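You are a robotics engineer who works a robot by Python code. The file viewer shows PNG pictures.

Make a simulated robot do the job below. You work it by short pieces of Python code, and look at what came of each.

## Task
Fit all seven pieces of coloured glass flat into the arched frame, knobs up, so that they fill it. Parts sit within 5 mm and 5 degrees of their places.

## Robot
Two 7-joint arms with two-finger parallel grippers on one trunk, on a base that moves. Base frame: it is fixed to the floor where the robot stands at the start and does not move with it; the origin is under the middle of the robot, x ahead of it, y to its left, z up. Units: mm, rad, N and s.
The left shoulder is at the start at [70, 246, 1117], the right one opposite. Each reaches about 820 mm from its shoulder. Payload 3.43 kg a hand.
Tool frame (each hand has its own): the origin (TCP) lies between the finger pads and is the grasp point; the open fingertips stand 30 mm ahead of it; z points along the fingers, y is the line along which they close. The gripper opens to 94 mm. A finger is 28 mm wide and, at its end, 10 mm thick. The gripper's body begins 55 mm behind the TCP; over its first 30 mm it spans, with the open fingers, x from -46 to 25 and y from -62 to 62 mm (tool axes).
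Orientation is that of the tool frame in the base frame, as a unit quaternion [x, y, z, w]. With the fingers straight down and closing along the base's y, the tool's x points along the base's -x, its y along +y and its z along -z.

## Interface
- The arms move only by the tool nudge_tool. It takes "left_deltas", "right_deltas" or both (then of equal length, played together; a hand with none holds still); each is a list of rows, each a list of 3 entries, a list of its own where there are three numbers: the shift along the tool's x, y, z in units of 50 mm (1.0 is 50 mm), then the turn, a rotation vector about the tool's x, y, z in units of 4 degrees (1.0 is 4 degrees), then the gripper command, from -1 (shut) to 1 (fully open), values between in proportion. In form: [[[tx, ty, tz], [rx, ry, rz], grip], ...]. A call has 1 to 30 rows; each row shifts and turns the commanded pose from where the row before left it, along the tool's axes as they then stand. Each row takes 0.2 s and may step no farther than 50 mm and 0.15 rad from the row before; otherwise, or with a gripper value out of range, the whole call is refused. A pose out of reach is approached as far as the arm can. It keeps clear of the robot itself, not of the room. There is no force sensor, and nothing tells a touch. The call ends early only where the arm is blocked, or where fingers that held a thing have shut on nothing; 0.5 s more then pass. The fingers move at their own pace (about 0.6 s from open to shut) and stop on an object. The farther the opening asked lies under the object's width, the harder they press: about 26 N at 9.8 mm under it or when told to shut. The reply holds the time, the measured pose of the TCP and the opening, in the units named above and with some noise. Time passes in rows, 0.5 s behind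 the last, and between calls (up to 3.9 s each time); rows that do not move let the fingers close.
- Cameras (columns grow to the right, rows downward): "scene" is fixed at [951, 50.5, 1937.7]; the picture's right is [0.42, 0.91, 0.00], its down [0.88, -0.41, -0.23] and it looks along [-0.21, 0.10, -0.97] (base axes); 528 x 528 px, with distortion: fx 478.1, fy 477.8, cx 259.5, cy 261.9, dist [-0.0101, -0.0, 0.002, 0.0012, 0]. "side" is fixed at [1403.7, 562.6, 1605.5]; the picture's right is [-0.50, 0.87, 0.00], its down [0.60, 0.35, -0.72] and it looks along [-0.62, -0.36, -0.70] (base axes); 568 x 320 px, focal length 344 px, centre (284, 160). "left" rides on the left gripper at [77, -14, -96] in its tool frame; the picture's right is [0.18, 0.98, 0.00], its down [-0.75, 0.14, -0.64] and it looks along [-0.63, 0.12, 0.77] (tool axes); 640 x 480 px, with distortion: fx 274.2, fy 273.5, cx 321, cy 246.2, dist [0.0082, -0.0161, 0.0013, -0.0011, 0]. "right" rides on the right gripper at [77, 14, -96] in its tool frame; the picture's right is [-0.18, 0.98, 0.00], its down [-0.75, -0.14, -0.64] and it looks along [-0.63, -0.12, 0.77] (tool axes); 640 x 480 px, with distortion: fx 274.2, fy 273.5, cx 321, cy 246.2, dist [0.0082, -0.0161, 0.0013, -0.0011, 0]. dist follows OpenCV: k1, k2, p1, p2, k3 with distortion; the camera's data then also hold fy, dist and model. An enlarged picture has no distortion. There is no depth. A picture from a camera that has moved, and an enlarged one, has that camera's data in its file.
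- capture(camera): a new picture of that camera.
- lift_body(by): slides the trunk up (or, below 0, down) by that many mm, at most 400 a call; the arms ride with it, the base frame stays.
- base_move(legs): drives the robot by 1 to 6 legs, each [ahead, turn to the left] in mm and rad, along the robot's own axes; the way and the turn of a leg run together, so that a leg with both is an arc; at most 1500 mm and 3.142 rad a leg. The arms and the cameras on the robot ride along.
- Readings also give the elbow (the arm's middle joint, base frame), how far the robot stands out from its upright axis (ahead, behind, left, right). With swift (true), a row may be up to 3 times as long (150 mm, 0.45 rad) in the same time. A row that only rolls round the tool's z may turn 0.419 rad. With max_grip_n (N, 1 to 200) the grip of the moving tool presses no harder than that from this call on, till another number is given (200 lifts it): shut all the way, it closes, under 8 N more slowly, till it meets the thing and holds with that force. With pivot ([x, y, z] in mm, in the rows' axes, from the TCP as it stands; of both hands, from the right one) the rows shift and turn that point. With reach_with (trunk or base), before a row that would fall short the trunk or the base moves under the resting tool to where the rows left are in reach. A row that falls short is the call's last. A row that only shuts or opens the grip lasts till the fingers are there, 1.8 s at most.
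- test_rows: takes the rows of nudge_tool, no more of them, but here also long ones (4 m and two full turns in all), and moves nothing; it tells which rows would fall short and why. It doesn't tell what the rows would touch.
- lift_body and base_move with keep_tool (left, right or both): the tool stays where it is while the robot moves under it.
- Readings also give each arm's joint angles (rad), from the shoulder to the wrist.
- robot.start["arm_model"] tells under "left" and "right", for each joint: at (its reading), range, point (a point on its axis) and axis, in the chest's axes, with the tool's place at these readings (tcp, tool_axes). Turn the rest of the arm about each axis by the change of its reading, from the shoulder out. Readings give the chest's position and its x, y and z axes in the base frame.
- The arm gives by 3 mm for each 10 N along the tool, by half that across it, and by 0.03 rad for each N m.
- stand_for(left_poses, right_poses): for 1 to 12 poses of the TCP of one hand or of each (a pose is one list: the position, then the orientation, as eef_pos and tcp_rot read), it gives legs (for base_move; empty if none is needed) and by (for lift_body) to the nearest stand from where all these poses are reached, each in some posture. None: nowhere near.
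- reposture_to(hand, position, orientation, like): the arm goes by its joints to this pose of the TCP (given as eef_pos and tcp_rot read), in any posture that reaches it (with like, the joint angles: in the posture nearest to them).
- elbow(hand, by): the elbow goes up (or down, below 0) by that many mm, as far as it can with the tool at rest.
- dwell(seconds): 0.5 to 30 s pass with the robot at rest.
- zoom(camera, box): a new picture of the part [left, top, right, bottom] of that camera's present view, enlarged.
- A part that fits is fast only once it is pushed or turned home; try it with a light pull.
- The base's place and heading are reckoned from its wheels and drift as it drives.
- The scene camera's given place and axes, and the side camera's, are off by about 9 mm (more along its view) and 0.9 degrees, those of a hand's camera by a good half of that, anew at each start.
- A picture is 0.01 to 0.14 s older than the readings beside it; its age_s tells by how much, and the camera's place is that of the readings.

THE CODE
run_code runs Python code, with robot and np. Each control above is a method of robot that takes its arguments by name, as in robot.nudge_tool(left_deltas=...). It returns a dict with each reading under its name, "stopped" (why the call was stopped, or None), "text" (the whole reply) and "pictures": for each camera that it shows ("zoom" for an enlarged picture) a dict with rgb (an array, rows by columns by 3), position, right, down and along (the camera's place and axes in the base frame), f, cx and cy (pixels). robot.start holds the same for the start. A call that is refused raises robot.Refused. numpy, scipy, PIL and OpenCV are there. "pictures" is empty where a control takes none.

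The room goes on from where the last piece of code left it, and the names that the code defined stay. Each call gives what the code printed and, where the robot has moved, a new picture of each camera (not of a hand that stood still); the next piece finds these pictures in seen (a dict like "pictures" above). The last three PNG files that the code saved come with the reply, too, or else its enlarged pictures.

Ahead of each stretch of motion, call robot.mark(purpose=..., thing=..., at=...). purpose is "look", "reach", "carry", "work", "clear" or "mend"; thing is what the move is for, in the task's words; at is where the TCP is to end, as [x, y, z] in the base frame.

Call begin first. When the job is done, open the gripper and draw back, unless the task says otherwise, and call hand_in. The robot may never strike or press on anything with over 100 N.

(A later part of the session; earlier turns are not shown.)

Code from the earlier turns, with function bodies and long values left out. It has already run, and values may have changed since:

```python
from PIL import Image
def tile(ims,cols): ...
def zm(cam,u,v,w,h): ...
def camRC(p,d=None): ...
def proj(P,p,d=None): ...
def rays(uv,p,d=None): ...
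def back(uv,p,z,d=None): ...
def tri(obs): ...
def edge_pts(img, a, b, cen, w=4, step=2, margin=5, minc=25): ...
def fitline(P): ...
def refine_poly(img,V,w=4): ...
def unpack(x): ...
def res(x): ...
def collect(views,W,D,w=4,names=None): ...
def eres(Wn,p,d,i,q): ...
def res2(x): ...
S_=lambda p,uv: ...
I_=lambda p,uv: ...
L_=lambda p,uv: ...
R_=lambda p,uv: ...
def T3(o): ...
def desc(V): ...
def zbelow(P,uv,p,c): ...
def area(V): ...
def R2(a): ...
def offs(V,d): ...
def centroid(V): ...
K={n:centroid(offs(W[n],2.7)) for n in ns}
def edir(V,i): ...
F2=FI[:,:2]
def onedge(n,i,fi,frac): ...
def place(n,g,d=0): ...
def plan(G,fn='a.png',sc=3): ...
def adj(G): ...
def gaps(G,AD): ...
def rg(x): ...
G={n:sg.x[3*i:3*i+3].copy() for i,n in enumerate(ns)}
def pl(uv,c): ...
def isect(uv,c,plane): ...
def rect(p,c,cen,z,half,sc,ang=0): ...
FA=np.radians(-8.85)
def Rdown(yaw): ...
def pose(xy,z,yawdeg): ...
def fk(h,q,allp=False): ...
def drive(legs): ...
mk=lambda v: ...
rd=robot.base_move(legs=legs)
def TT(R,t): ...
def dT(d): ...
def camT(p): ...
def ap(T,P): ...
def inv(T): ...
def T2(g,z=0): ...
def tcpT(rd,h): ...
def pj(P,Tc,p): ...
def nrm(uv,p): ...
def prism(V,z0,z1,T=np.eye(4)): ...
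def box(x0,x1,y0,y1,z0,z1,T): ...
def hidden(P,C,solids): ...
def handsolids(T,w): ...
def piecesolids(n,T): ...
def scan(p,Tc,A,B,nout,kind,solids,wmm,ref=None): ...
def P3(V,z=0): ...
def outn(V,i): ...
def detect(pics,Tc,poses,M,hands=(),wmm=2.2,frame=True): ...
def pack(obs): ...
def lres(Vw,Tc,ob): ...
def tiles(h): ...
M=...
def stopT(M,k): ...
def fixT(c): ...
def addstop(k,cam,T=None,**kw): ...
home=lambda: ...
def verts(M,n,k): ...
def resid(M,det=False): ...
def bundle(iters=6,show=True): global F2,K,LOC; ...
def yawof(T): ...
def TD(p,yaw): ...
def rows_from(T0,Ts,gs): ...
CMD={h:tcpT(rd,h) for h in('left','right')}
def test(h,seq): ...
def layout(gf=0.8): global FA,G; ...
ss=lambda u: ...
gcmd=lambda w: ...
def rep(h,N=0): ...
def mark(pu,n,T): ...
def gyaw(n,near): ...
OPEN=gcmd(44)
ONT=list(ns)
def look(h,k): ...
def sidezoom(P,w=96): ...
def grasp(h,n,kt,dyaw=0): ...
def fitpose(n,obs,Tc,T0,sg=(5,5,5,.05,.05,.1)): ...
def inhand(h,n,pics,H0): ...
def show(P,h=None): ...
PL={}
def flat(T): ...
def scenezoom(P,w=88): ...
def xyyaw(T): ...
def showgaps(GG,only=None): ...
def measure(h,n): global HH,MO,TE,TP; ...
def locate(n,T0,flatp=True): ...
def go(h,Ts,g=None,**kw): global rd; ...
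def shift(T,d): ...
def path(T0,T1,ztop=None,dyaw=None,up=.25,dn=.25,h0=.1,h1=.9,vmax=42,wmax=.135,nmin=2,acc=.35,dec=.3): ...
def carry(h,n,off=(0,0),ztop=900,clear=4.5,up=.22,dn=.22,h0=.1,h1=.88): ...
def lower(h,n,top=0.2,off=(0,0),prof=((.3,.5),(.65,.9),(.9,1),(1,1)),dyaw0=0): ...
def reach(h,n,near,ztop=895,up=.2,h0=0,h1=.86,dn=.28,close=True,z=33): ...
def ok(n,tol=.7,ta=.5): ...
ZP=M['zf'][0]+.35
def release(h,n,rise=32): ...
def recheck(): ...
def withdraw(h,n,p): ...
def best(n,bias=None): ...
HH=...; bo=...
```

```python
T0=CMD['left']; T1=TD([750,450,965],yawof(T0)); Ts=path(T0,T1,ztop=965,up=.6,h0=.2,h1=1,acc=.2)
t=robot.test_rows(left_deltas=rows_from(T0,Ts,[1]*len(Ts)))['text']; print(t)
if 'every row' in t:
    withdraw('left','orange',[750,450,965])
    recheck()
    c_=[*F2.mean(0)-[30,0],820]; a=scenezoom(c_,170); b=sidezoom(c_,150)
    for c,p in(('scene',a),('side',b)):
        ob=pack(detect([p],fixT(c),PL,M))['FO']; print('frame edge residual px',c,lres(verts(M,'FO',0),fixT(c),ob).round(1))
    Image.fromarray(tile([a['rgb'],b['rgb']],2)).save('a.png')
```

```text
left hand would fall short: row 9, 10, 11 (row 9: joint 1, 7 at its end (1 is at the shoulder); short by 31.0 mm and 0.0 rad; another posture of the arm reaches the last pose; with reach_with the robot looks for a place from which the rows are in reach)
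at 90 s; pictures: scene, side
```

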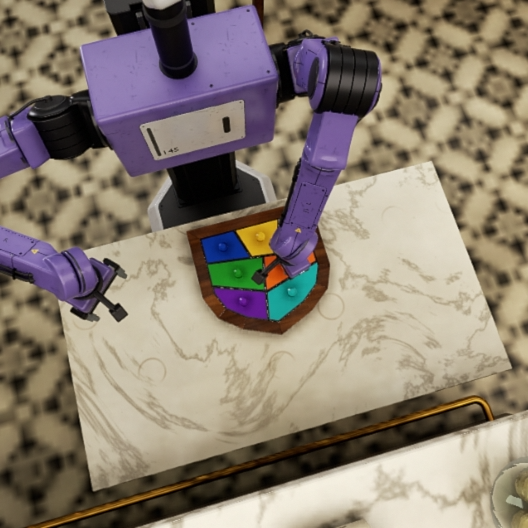

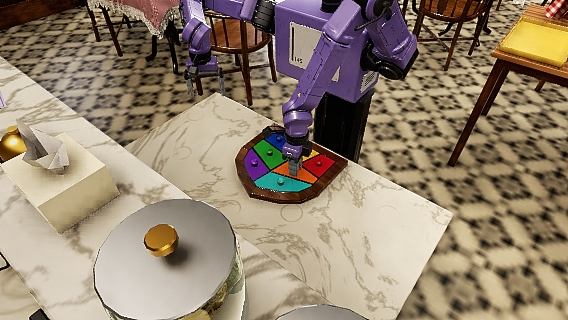

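```python
T0=CMD['left']; T1=TD([780,490,950],yawof(T0)-np.radians(35)); Ts=path(T0,T1,ztop=950,up=.55,h0=.2,h1=1,acc=.2)
t=robot.test_rows(left_deltas=rows_from(T0,Ts,[1]*len(Ts)))['text']; print(t)
if 'every row' in t:
    Ts=[T0]+Ts; mark('clear','orange',T1); go('left',Ts,[OPEN if T[2,3]<T0[2,3]+45 else 1. for T in Ts]); PL['orange']=T2(xyyaw(TP),ZP)
    recheck()
    c_=[*F2.mean(0)-[30,0],820]; a=scenezoom(c_,170); b=sidezoom(c_,150)
    for c,p in(('scene',a),('side',b)):
        ob=pack(detect([p],fixT(c),PL,M))['FO']; print('frame edge residual px',c,lres(verts(M,'FO',0),fixT(c),ob).round(1))
    Image.fromarray(tile([a['rgb'],b['rgb']],2)).save('a.png')
```

```text
every row is in reach
left rows 13 stopped None t 93.5 pos [779.2 491.  950.2] err [-0.8  1.   0.2] rot err deg [-0.45 -0.13  0.19] w 94.1 q [2.965, 0.375, -0.351, 2.157, -0.202, -0.843, 1.33] chest [341.2, 156.1, 1117.6] elbow [537.7, 492.0, 1375.0]
yellow shift [-0.    0.   -0.05] rot [-0.07 -0.14  0.  ] {'side': [0, 1, 2, 3], 'scene': [0, 1, 2, 3]} rms 0.2
   off [-0.39  0.37] 0.13
teal shift [-0.   -0.    0.16] rot [-0.01  0.03  0.  ] {'side': [0, 1, 2, 3, 4, 5, 6], 'scene': [0, 1, 2, 3, 4, 5, 6]} rms 0.1
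   off [-0.36  0.45] -0.01
blue shift [-0.   -0.    0.01] rot [-0.02  0.02 -0.  ] {'side': [0, 1, 2, 3], 'scene': [0, 1, 2, 3]} rms 0.3
   off [0.34 0.31] 0.13
red shift [ 0.04 -0.11 -0.04] rot [ 0.   -0.06 -0.04] {'side': [0, 1, 2, 3], 'scene': [0, 1, 2, 3]} rms 0.3
   off [-0.49  0.15] -0.14
purple shift [-0.05 -0.19  0.23] rot [0.1  0.03 0.06] {'side': [0, 1, 2, 3, 4, 5], 'scene': [0, 1, 2, 3, 4, 5]} rms 0.2
   off [0.67 0.79] 0.26
green shift [-0.   -0.    0.02] rot [ 0.    0.11 -0.  ] {'side': [0, 1, 2, 3], 'scene': [0, 1, 2, 3]} rms 0.3
   off [-0.18 -0.54] -0.38
orange shift [ 0.11 -0.03  0.15] rot [ 0.11  0.04 -0.01] {'side': [0, 1, 2, 3], 'scene': [0, 1, 2, 3]} rms 0.2
   off [ 0.16 -0.65] 0.03
  gaps [('tea-pur', [0.9, 1.3]), ('tea-ora', [1.4, 1.5]), ('tea-F', [0.5, 0.4]), ('tea-F', [0.4, 0.7]), ('tea-F', [0.9, 0.7]), ('tea-F', [0.7, 1.0]), ('tea-F', [1.4, 1.4]), ('pur-gre', [2.6, 1.3]), ('pur-F', [0.8, 0.6]), ('pur-F', [0.9, 0.5]), ('pur-F', [1.2, 0.9]), ('pur-F', [1.5, 1.4]), ('red-ora', [2.3, 2.5]), ('red-yel', [1.2, 1.6]), ('red-F', [0.5, 0.7]), ('red-F', [0.2, 0.4]), ('ora-yel', [2.3, 2.4]), ('ora-gre', [2.1, 1.5]), ('ora-F', [1.5, 1.5]), ('blu-yel', [1.8, 1.9]), ('blu-gre', [1.6, 0.6]), ('blu-F', [1.2, 1.0]), ('blu-F', [1.2, 1.1]), ('yel-gre', [2.4, 2.2]), ('yel-F', [0.5, 0.3]), ('gre-F', [0.3, 0.6])]
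frame edge residual px scene [-0.1  0.2 -0.   0.1 -0.  -0.   0.1  0.1]
frame edge residual px side [-0.1 -0.  -0.  -0.   0.1  0. ]
at 94 s; pictures: scene, left, side, a.png
```

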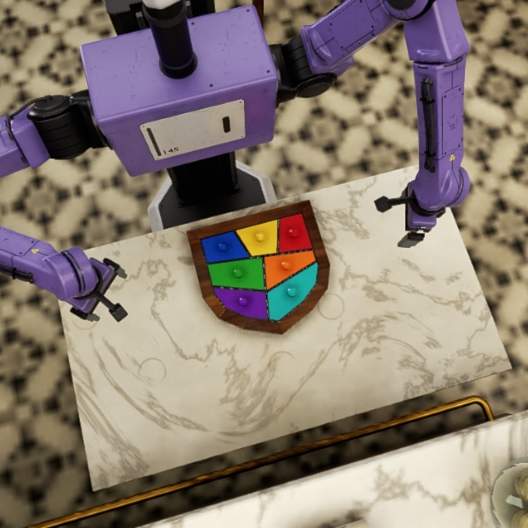

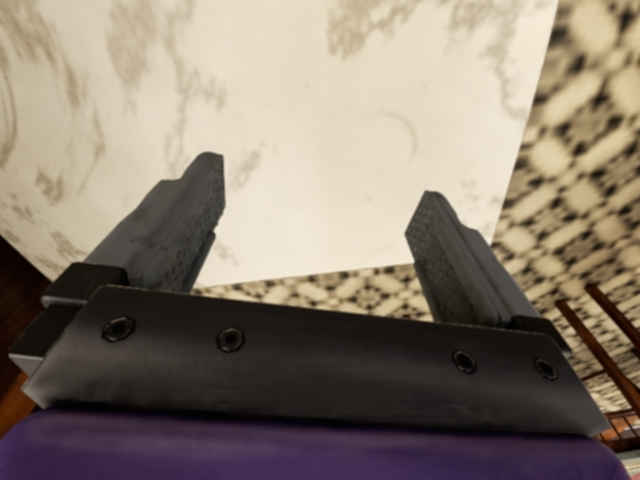

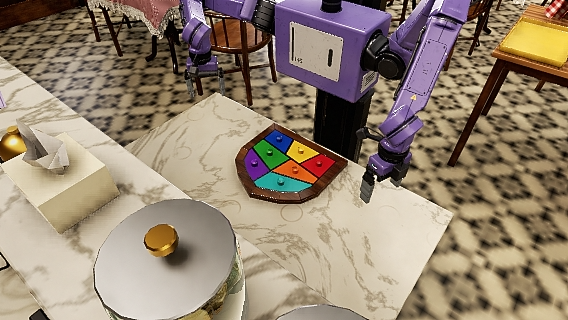

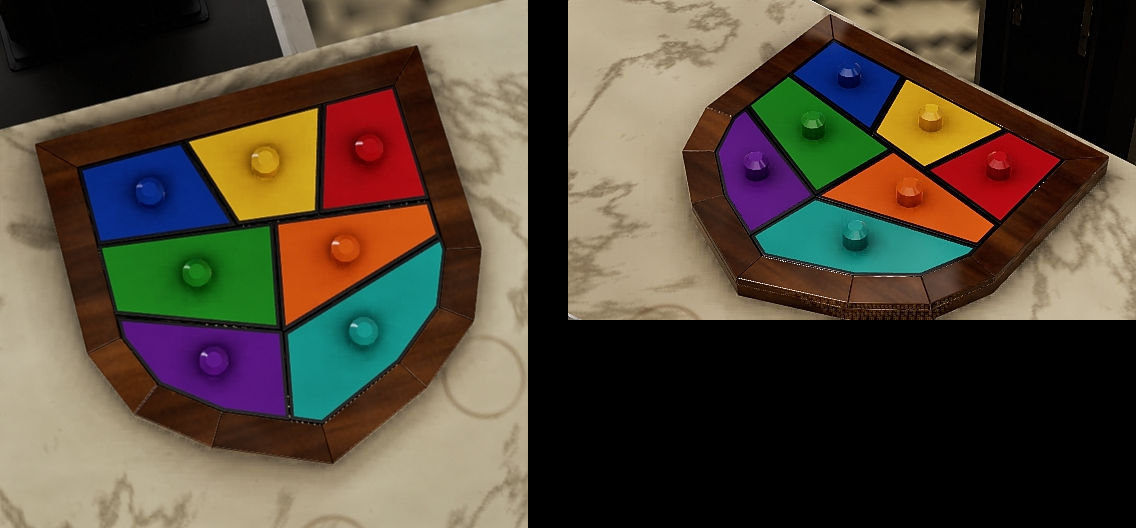

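Request:
hand_in()

```text
Handed in.
```

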